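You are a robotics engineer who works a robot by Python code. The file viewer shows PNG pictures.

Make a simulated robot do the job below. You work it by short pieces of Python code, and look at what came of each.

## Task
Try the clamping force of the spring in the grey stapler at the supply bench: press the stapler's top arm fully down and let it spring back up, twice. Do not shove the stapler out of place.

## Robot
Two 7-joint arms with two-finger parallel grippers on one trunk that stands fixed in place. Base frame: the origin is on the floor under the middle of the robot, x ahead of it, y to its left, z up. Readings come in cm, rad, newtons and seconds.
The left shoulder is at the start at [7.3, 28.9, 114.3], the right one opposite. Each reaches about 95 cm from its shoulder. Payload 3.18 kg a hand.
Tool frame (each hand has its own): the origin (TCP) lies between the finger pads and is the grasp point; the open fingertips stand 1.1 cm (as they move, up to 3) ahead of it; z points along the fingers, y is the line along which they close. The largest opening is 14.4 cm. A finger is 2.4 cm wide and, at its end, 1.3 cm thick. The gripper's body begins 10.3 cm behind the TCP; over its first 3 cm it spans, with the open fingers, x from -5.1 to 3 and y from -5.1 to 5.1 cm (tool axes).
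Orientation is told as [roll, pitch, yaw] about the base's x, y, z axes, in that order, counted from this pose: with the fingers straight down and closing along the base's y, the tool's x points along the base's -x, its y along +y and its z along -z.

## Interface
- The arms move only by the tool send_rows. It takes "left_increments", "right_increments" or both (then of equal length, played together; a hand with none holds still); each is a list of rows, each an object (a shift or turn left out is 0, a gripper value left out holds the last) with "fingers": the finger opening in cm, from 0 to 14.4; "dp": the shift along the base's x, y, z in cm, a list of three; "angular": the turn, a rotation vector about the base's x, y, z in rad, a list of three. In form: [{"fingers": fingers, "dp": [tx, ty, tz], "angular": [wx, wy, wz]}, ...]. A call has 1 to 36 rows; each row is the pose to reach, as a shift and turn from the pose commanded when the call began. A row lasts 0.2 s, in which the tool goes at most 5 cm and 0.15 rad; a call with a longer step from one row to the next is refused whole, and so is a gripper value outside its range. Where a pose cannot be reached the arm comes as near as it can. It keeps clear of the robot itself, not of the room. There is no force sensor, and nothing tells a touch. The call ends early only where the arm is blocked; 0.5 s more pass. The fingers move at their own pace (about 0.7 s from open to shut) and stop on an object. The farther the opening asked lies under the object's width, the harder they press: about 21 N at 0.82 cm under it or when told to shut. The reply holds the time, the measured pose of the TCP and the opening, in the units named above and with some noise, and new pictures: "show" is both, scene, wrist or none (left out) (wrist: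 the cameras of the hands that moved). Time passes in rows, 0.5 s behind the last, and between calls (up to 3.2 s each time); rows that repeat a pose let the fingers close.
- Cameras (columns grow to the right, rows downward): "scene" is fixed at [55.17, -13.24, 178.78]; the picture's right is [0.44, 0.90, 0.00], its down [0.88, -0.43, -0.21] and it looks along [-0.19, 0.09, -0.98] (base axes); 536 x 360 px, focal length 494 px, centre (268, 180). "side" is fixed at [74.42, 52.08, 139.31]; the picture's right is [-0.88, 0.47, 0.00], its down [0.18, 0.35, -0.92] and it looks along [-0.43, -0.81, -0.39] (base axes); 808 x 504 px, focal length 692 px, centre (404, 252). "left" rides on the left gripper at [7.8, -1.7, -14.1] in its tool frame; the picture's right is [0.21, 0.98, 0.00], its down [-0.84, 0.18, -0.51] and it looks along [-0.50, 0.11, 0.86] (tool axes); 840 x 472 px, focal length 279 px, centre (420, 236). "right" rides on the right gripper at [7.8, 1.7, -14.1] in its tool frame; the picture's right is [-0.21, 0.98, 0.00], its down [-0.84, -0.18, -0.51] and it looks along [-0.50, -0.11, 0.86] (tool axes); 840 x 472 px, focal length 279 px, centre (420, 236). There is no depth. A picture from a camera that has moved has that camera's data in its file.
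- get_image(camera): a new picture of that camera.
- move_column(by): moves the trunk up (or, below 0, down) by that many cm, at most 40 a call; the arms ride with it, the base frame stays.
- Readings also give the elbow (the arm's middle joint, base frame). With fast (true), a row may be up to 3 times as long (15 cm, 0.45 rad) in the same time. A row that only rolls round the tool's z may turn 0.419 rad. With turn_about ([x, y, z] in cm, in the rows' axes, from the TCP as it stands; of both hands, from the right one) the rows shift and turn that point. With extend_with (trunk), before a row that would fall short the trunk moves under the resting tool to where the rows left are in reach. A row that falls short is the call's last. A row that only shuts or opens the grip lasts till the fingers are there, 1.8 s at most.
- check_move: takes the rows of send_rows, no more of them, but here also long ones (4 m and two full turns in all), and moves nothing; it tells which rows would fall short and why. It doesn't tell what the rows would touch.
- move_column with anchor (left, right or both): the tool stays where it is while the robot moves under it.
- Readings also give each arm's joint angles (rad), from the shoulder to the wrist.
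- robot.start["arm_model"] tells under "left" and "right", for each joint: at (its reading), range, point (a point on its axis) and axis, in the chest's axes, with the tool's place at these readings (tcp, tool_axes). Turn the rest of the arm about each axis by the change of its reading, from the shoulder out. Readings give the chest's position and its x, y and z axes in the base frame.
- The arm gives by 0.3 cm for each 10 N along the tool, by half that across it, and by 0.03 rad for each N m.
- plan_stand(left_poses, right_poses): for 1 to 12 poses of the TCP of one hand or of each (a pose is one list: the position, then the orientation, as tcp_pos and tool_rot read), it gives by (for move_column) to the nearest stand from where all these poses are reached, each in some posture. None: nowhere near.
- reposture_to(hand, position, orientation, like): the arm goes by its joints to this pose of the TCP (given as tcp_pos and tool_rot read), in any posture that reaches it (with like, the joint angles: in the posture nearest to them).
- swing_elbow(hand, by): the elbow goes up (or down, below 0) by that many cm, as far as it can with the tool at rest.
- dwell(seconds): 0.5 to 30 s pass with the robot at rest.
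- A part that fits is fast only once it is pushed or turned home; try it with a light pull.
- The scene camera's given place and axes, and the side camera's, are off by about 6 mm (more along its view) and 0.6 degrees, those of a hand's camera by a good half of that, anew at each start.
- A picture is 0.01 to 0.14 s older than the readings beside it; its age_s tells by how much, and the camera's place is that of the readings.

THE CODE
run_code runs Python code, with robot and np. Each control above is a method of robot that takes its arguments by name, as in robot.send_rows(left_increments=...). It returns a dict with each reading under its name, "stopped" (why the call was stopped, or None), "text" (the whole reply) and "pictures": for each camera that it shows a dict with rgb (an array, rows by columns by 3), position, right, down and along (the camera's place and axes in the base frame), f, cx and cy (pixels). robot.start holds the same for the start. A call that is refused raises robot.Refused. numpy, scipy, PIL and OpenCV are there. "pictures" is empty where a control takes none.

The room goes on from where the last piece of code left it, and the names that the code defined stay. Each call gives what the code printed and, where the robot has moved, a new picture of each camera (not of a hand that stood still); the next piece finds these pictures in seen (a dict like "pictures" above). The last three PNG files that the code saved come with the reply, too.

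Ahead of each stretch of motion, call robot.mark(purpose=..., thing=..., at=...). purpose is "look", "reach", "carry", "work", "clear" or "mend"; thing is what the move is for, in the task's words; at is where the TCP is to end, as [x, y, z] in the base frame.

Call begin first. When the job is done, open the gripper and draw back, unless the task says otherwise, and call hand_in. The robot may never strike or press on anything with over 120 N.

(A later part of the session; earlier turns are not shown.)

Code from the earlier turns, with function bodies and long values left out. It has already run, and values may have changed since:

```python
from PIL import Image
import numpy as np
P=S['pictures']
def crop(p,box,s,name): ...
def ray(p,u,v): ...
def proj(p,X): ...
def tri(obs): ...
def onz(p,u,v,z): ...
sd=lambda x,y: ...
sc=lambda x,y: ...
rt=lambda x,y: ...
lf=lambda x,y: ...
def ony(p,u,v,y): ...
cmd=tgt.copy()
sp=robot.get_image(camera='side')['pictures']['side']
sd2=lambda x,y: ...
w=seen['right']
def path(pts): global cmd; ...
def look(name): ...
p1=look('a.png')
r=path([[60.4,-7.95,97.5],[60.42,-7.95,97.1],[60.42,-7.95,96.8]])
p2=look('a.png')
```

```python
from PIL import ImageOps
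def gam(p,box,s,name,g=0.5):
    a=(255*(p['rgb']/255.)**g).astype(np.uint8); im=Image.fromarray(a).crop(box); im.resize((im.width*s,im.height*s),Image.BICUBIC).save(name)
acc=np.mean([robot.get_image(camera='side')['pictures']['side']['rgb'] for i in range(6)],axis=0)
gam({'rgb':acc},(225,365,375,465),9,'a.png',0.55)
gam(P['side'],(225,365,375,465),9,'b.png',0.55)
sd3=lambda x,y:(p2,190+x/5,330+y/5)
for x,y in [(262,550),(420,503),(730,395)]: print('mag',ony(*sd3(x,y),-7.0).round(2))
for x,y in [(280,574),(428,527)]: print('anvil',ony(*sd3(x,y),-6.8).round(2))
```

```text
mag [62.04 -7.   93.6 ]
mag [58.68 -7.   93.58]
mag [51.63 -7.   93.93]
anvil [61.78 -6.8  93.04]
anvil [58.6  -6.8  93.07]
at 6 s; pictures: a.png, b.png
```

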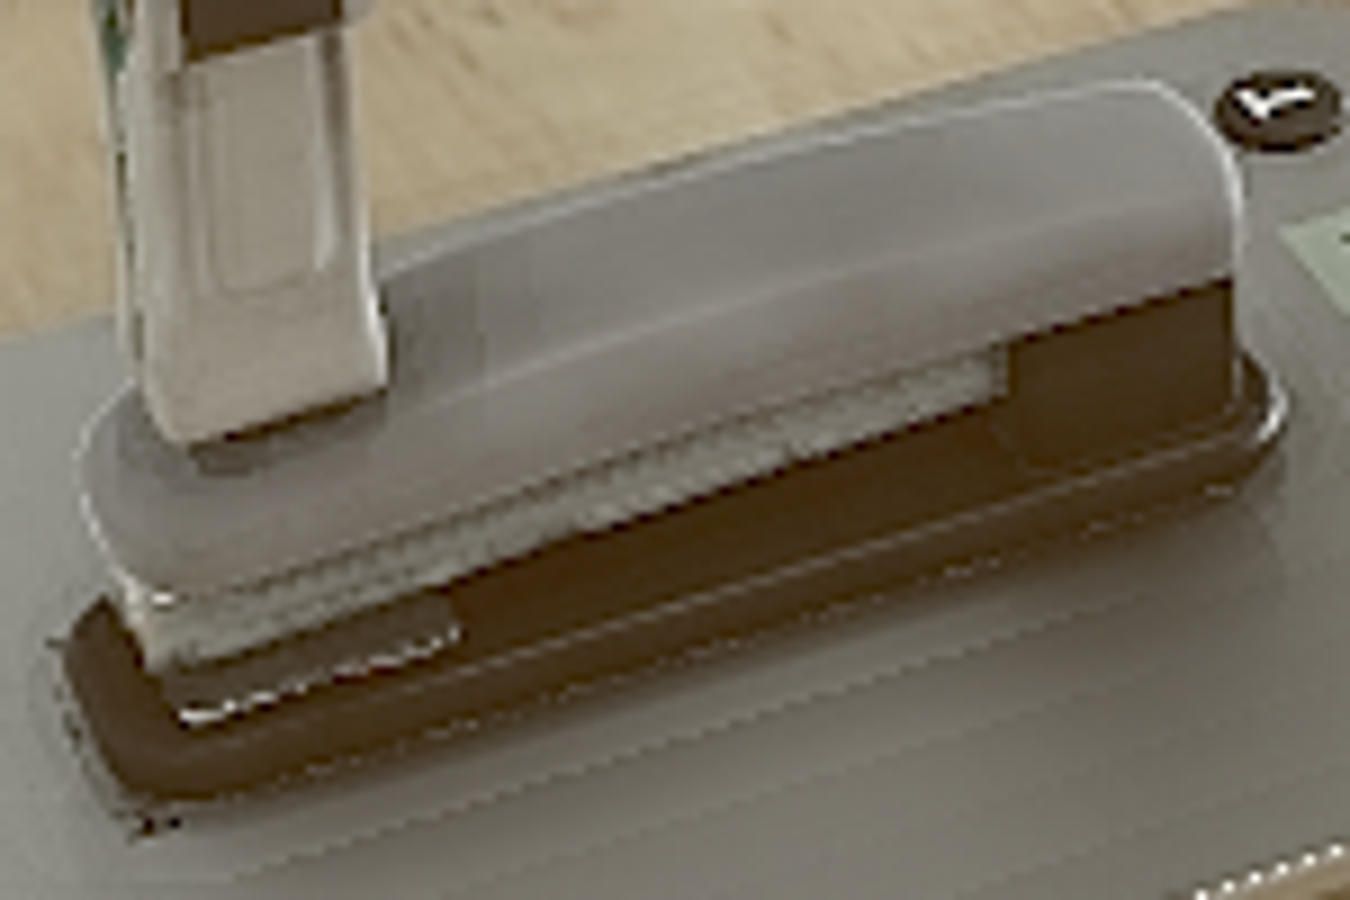

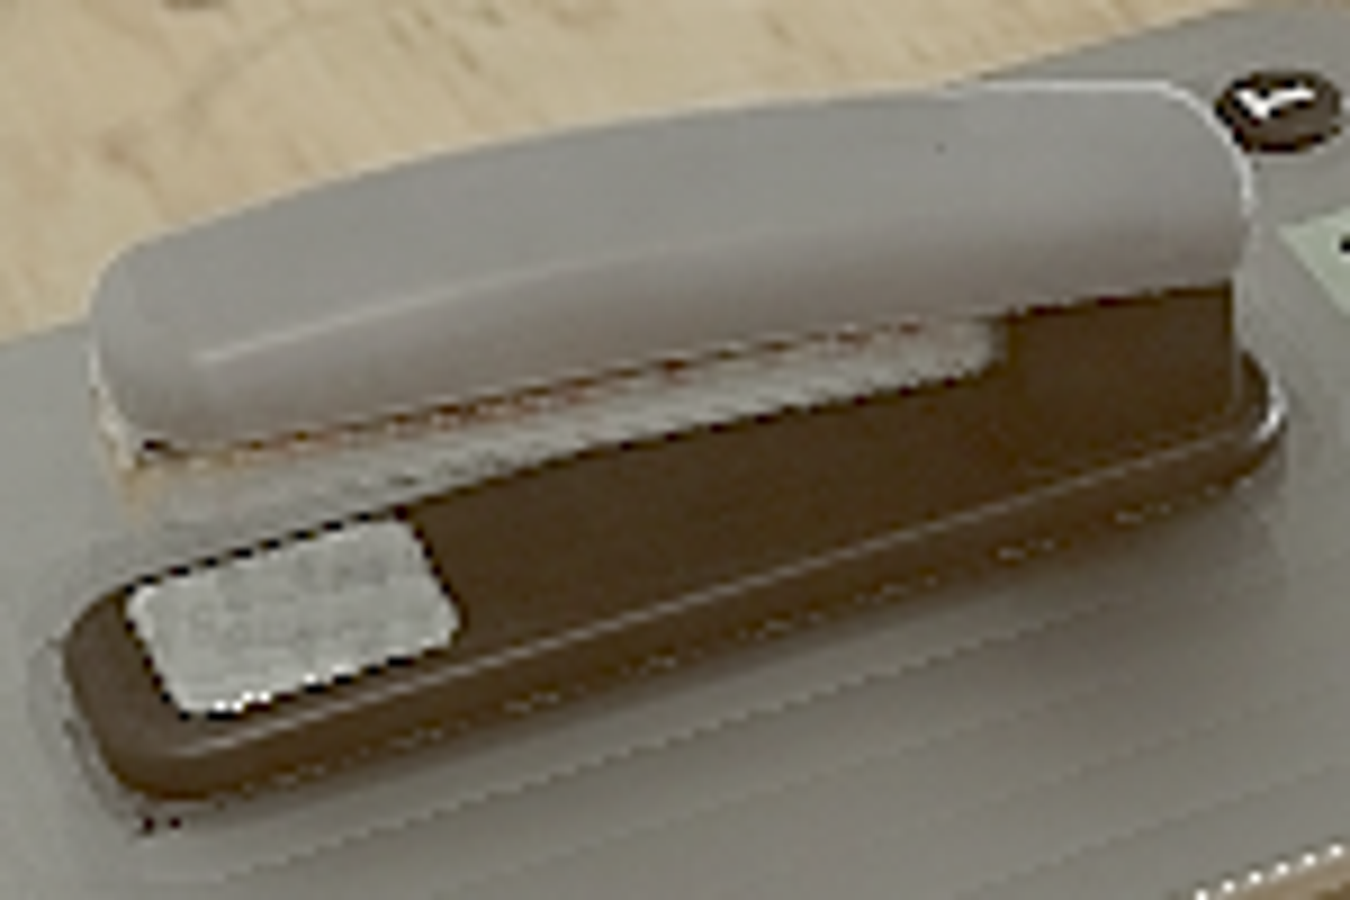

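```python
for u,v in [(242.8,431.7),(361.7,396.1)]: print('cap edge',ony(p2,u,v,-6.5).round(2))
robot.mark(purpose='work',thing="let the stapler's top arm spring back up (first time)",at=[60.2,-7.95,101.5])
r=path([[60.42,-7.95,97.5],[60.4,-7.95,98.5],[60.32,-7.95,99.5],[60.22,-7.95,100.4],[60.2,-7.95,101.1],[60.2,-7.95,101.5]])
p3=look('a.png')
gam(p3,(225,365,375,465),9,'b.png',0.55)
```

```text
cap edge [62.02 -6.5  94.98]
cap edge [48.75 -6.5  94.99]
None 7.5 [60.22, -8.01, 101.41] [0.0, -0.002, 0.0] 0.0
at 8 s; pictures: scene, right, side, a.png, b.png
```

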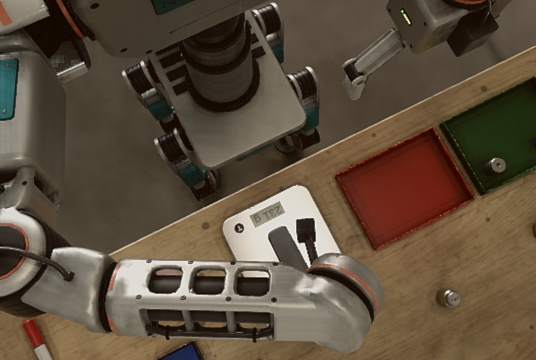

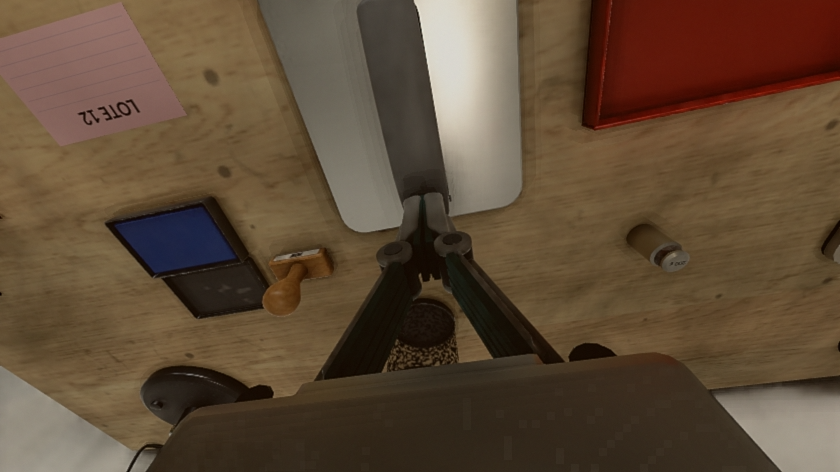

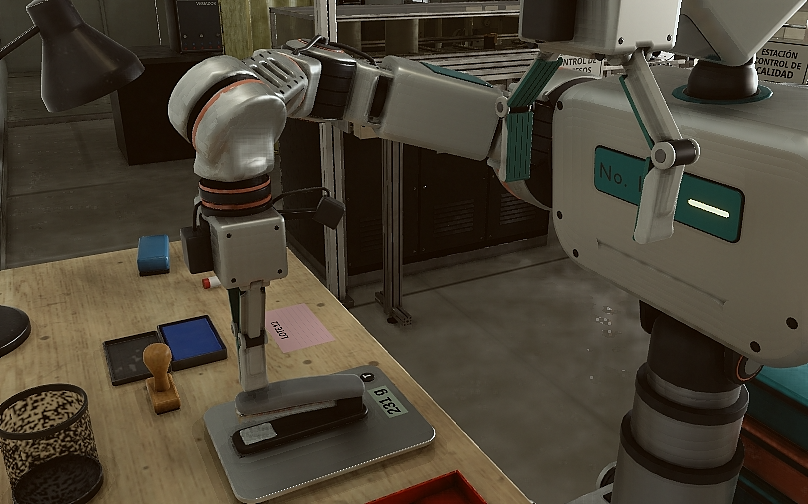

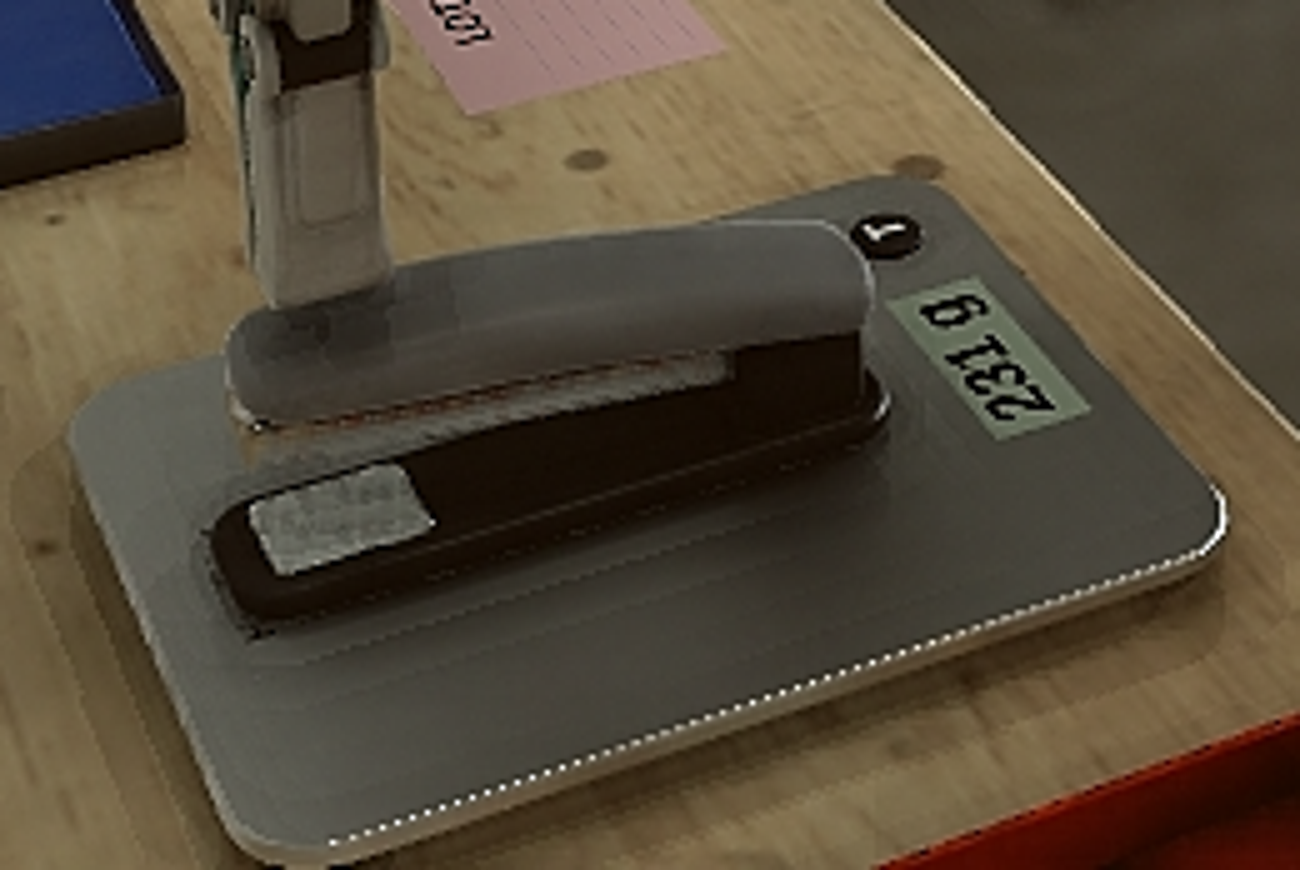

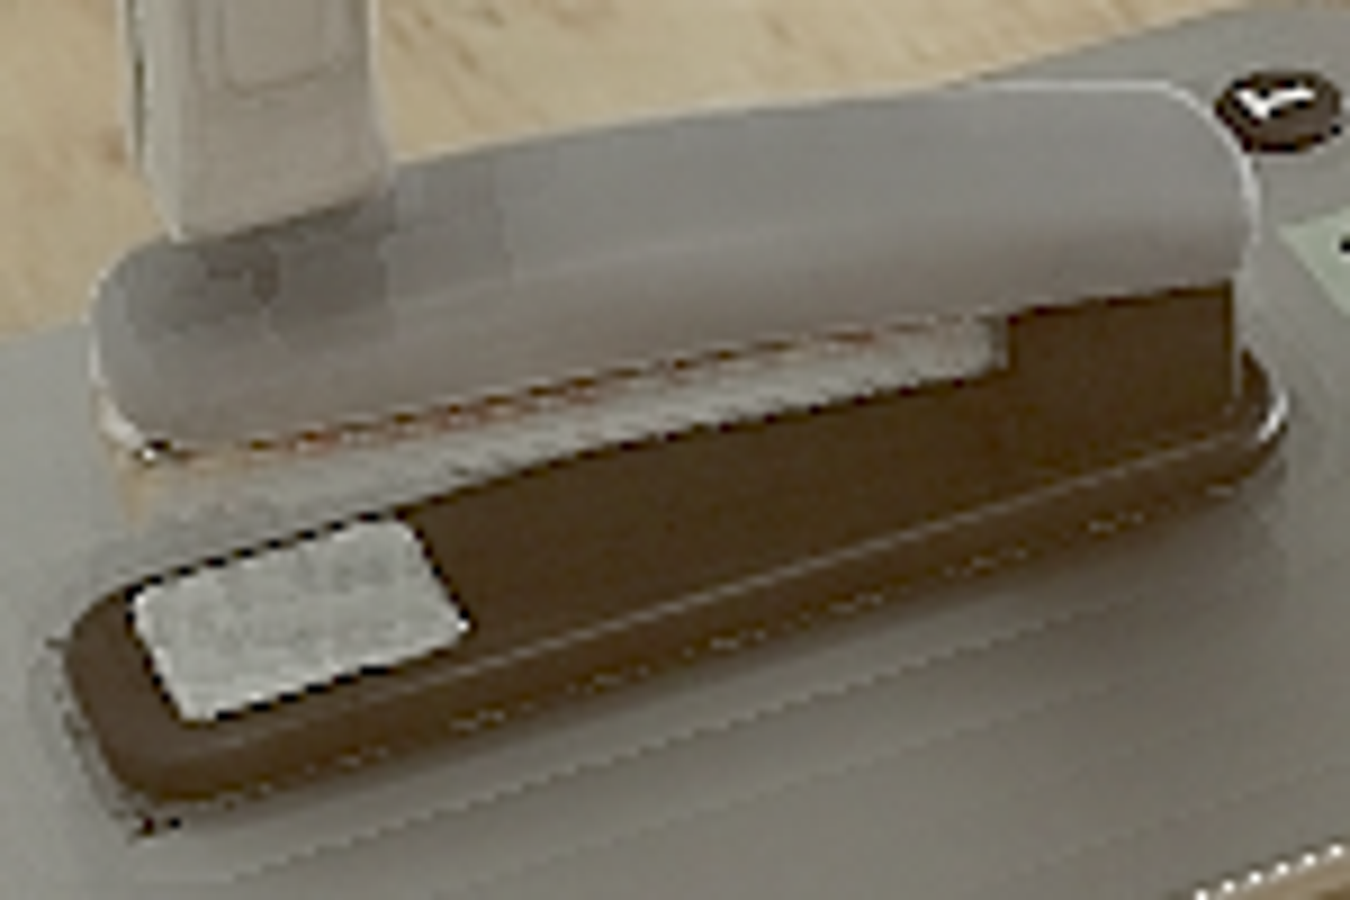

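```python
robot.mark(purpose='work',thing="press the grey stapler's top arm fully down (second time)",at=[60.42,-7.95,97.4])
r=path([[60.2,-7.95,101.1],[60.2,-7.95,100.4],[60.27,-7.95,99.6],[60.35,-7.95,98.8],[60.4,-7.95,98.1],[60.42,-7.95,97.6],[60.42,-7.95,97.4]])
p4=look('a.png')
```

```text
None 9.3 [60.65, -7.92, 98.65] [0.003, -0.004, -0.002] 0.0
at 9 s; pictures: scene, right, side, a.png
```

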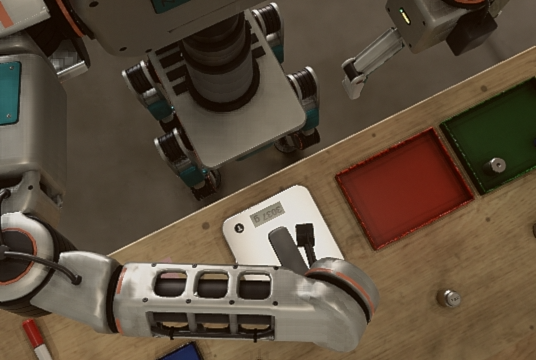

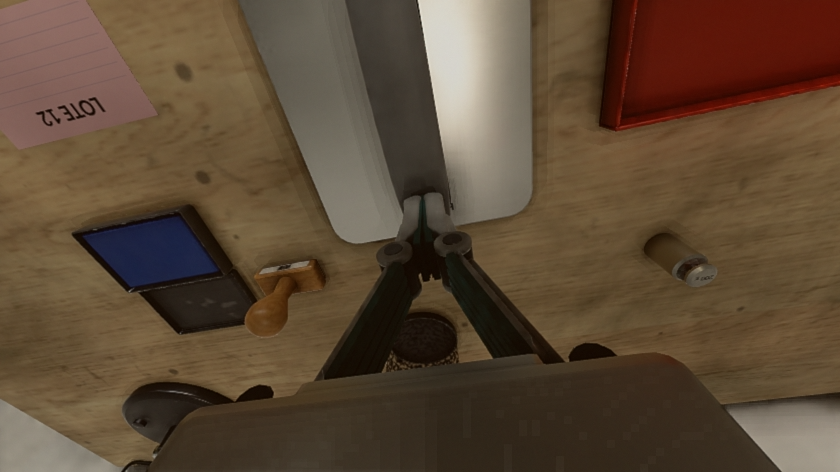

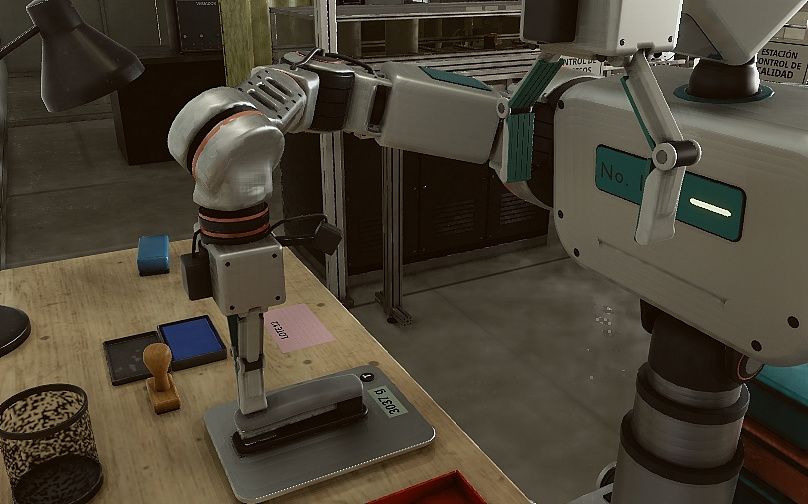

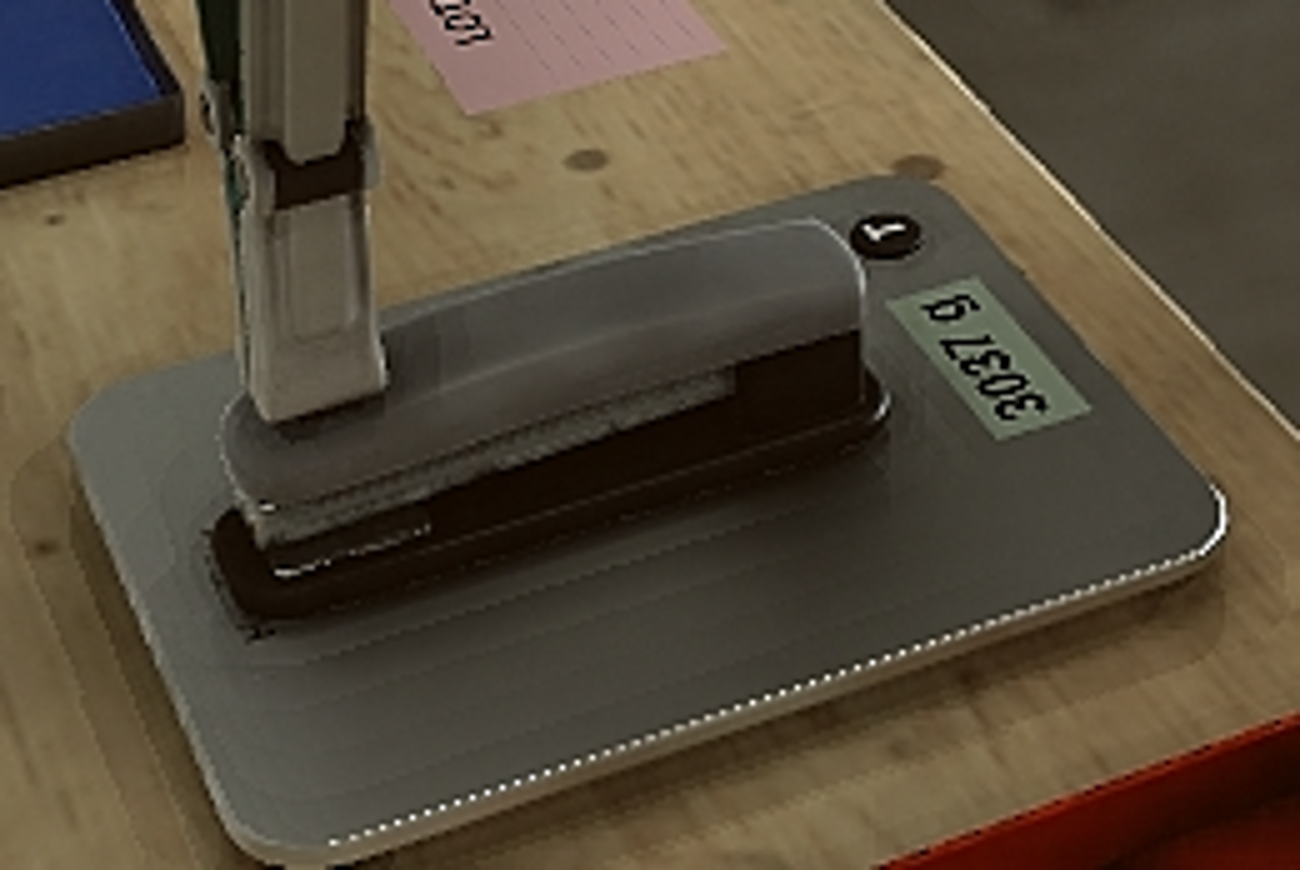

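```python
end=[51.0,-14.0,118.0]
robot.mark(purpose='clear',thing="let the grey stapler's top arm spring back up and draw back",at=end)
pts=[([60.42,-7.95,97.9],0),([60.4,-7.95,98.8],0),([60.3,-7.95,99.9],0),([60.2,-7.95,101.3],0),([60.0,-8.05,103.3],0),([59.4,-8.4,105.9],1.5),([58.3,-9.1,108.8],4.5),([56.7,-10.2,111.7],8),([54.8,-11.5,114.2],11.5),([53.0,-12.7,116.2],14.4),([51.6,-13.6,117.5],14.4),(end,14.4)]
r=robot.send_rows(right_increments=[{'dp':(np.array(p)-cmd).tolist(),'fingers':f} for p,f in pts]);print(r['text'])
cmd=np.array(end)
p5=look('a.png')
a=np.hstack([P['side']['rgb'][350:504,190:450],p5['rgb'][350:504,190:450]])
Image.fromarray(a).resize((1560,462),Image.BICUBIC).save('b.png')
```

```text
t: 12.2
left_tcp_pos: [39.53, 13.79, 122.58]
left_tool_rot: [0.0, 0.0, 0.0]
left_gripper_width: 14.36
left_joint angles: [2.419, 0.532, -1.463, 1.782, -1.712, 2.363, -2.625]
left_elbow: [31.87, 44.59, 136.27]
right_tcp_pos: [50.81, -14.06, 117.92]
right_tool_rot: [0.002, 0.002, -0.001]
right_gripper_width: 14.42
right_joint angles: [2.327, 0.468, -1.632, 1.555, -1.81, 2.255, -2.813]
right_elbow: [34.79, -42.32, 133.98]
right joints allow a turn about the tool's z of: [6.109, -0.175]
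trunk travel left (down, up): [-22.5, 14.4]
chest position: [5.53, 0.07, 114.01]
chest axes: [[0.9927, 0.0, -0.1204], [0.0, 1.0, 0.0], [0.1204, 0.0, 0.9927]]
at 12 s; pictures: scene, right, side, a.png, b.png
```

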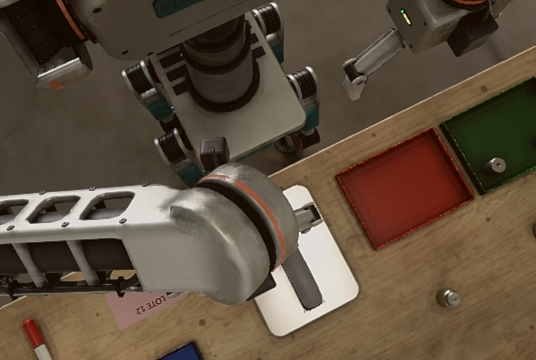

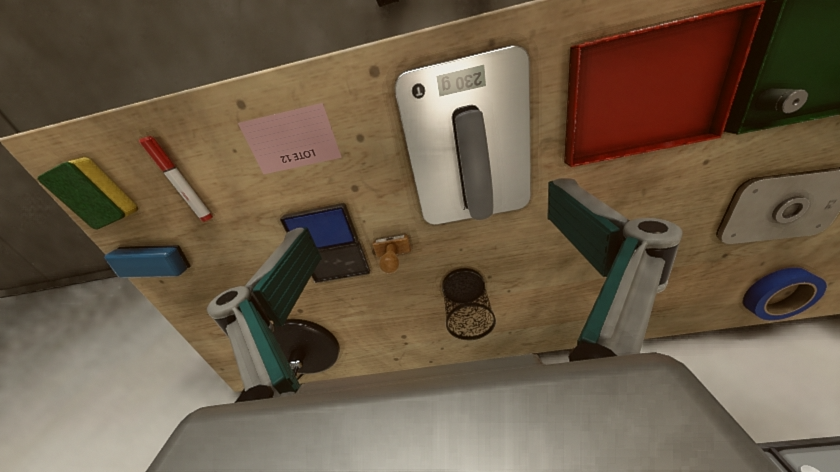

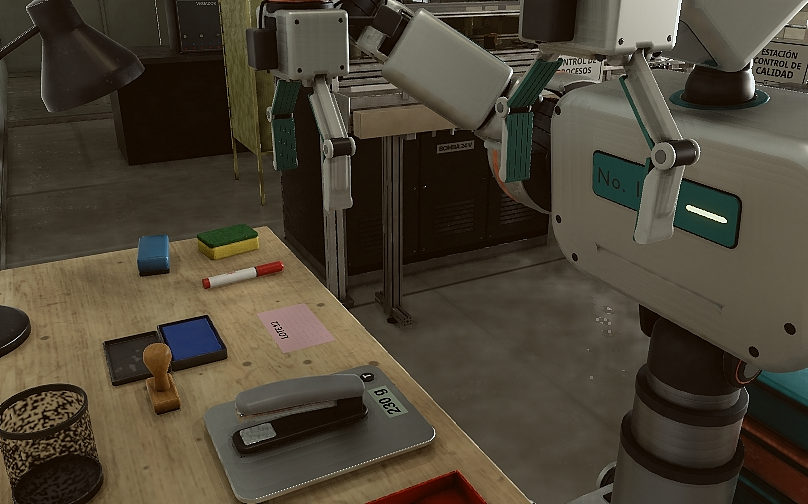

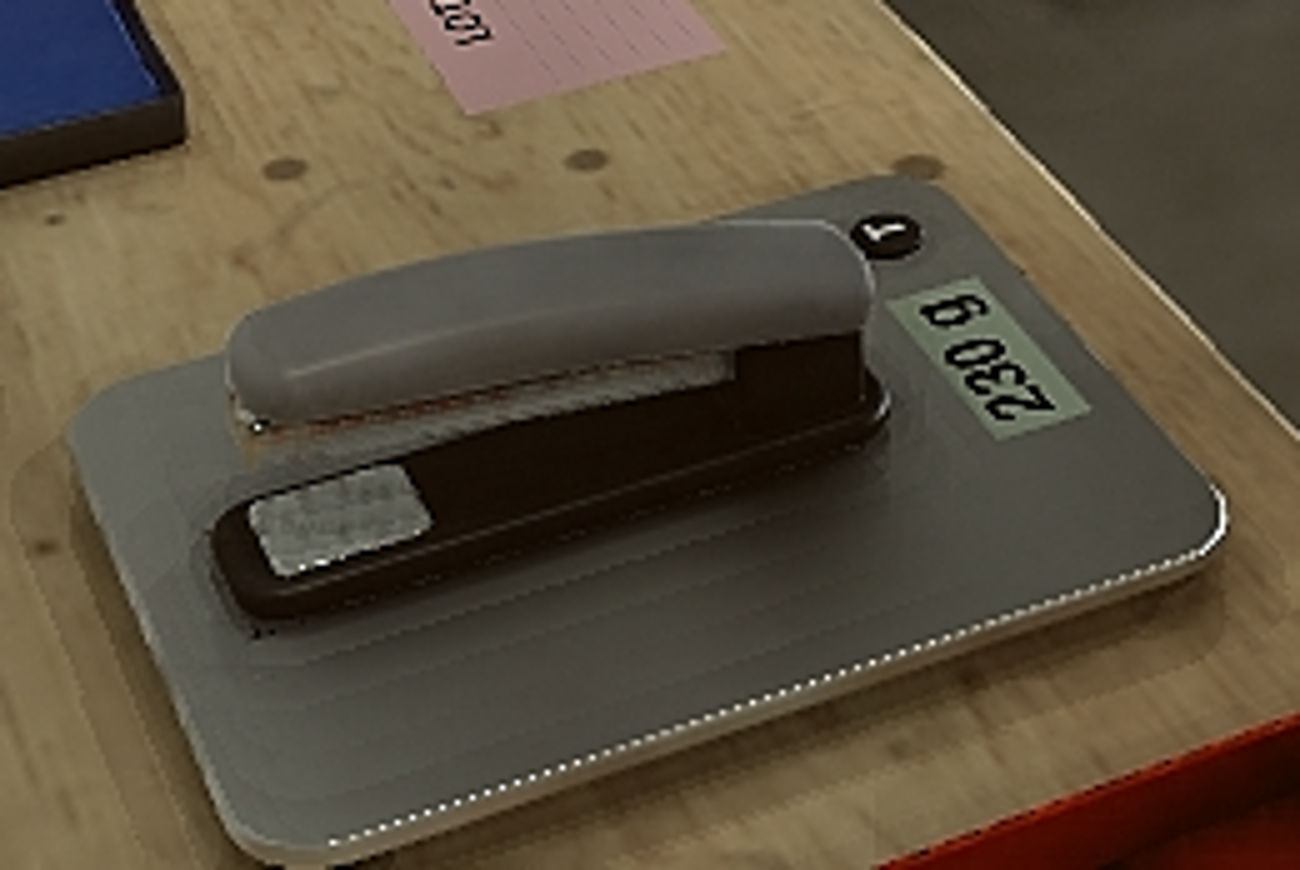

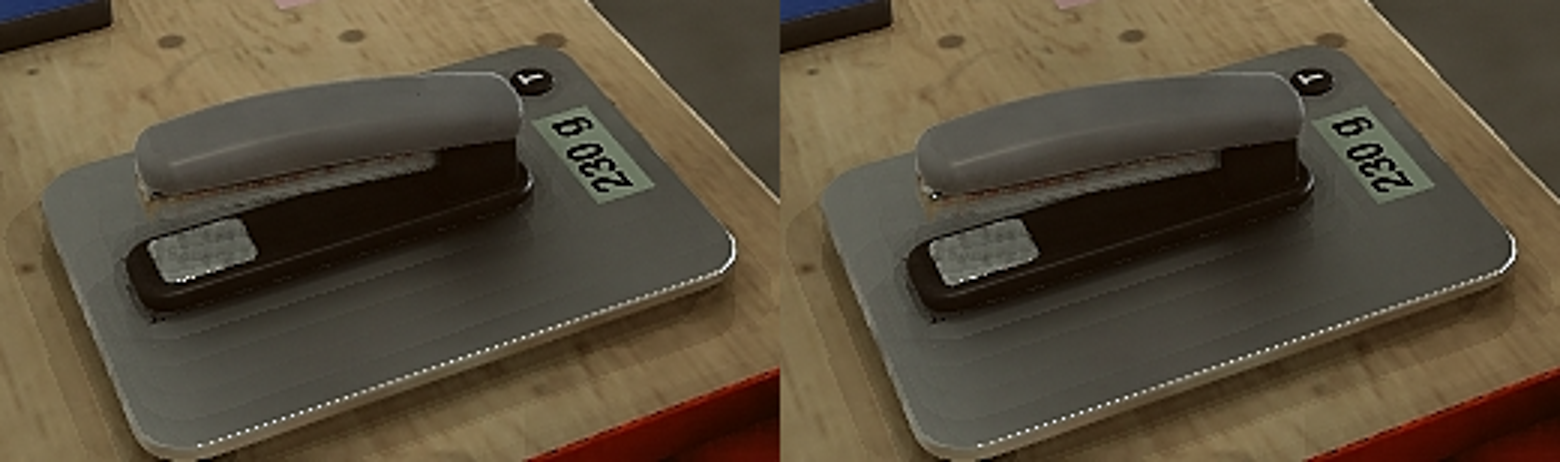

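Request:
hand_in()

```text
Handed in.
```

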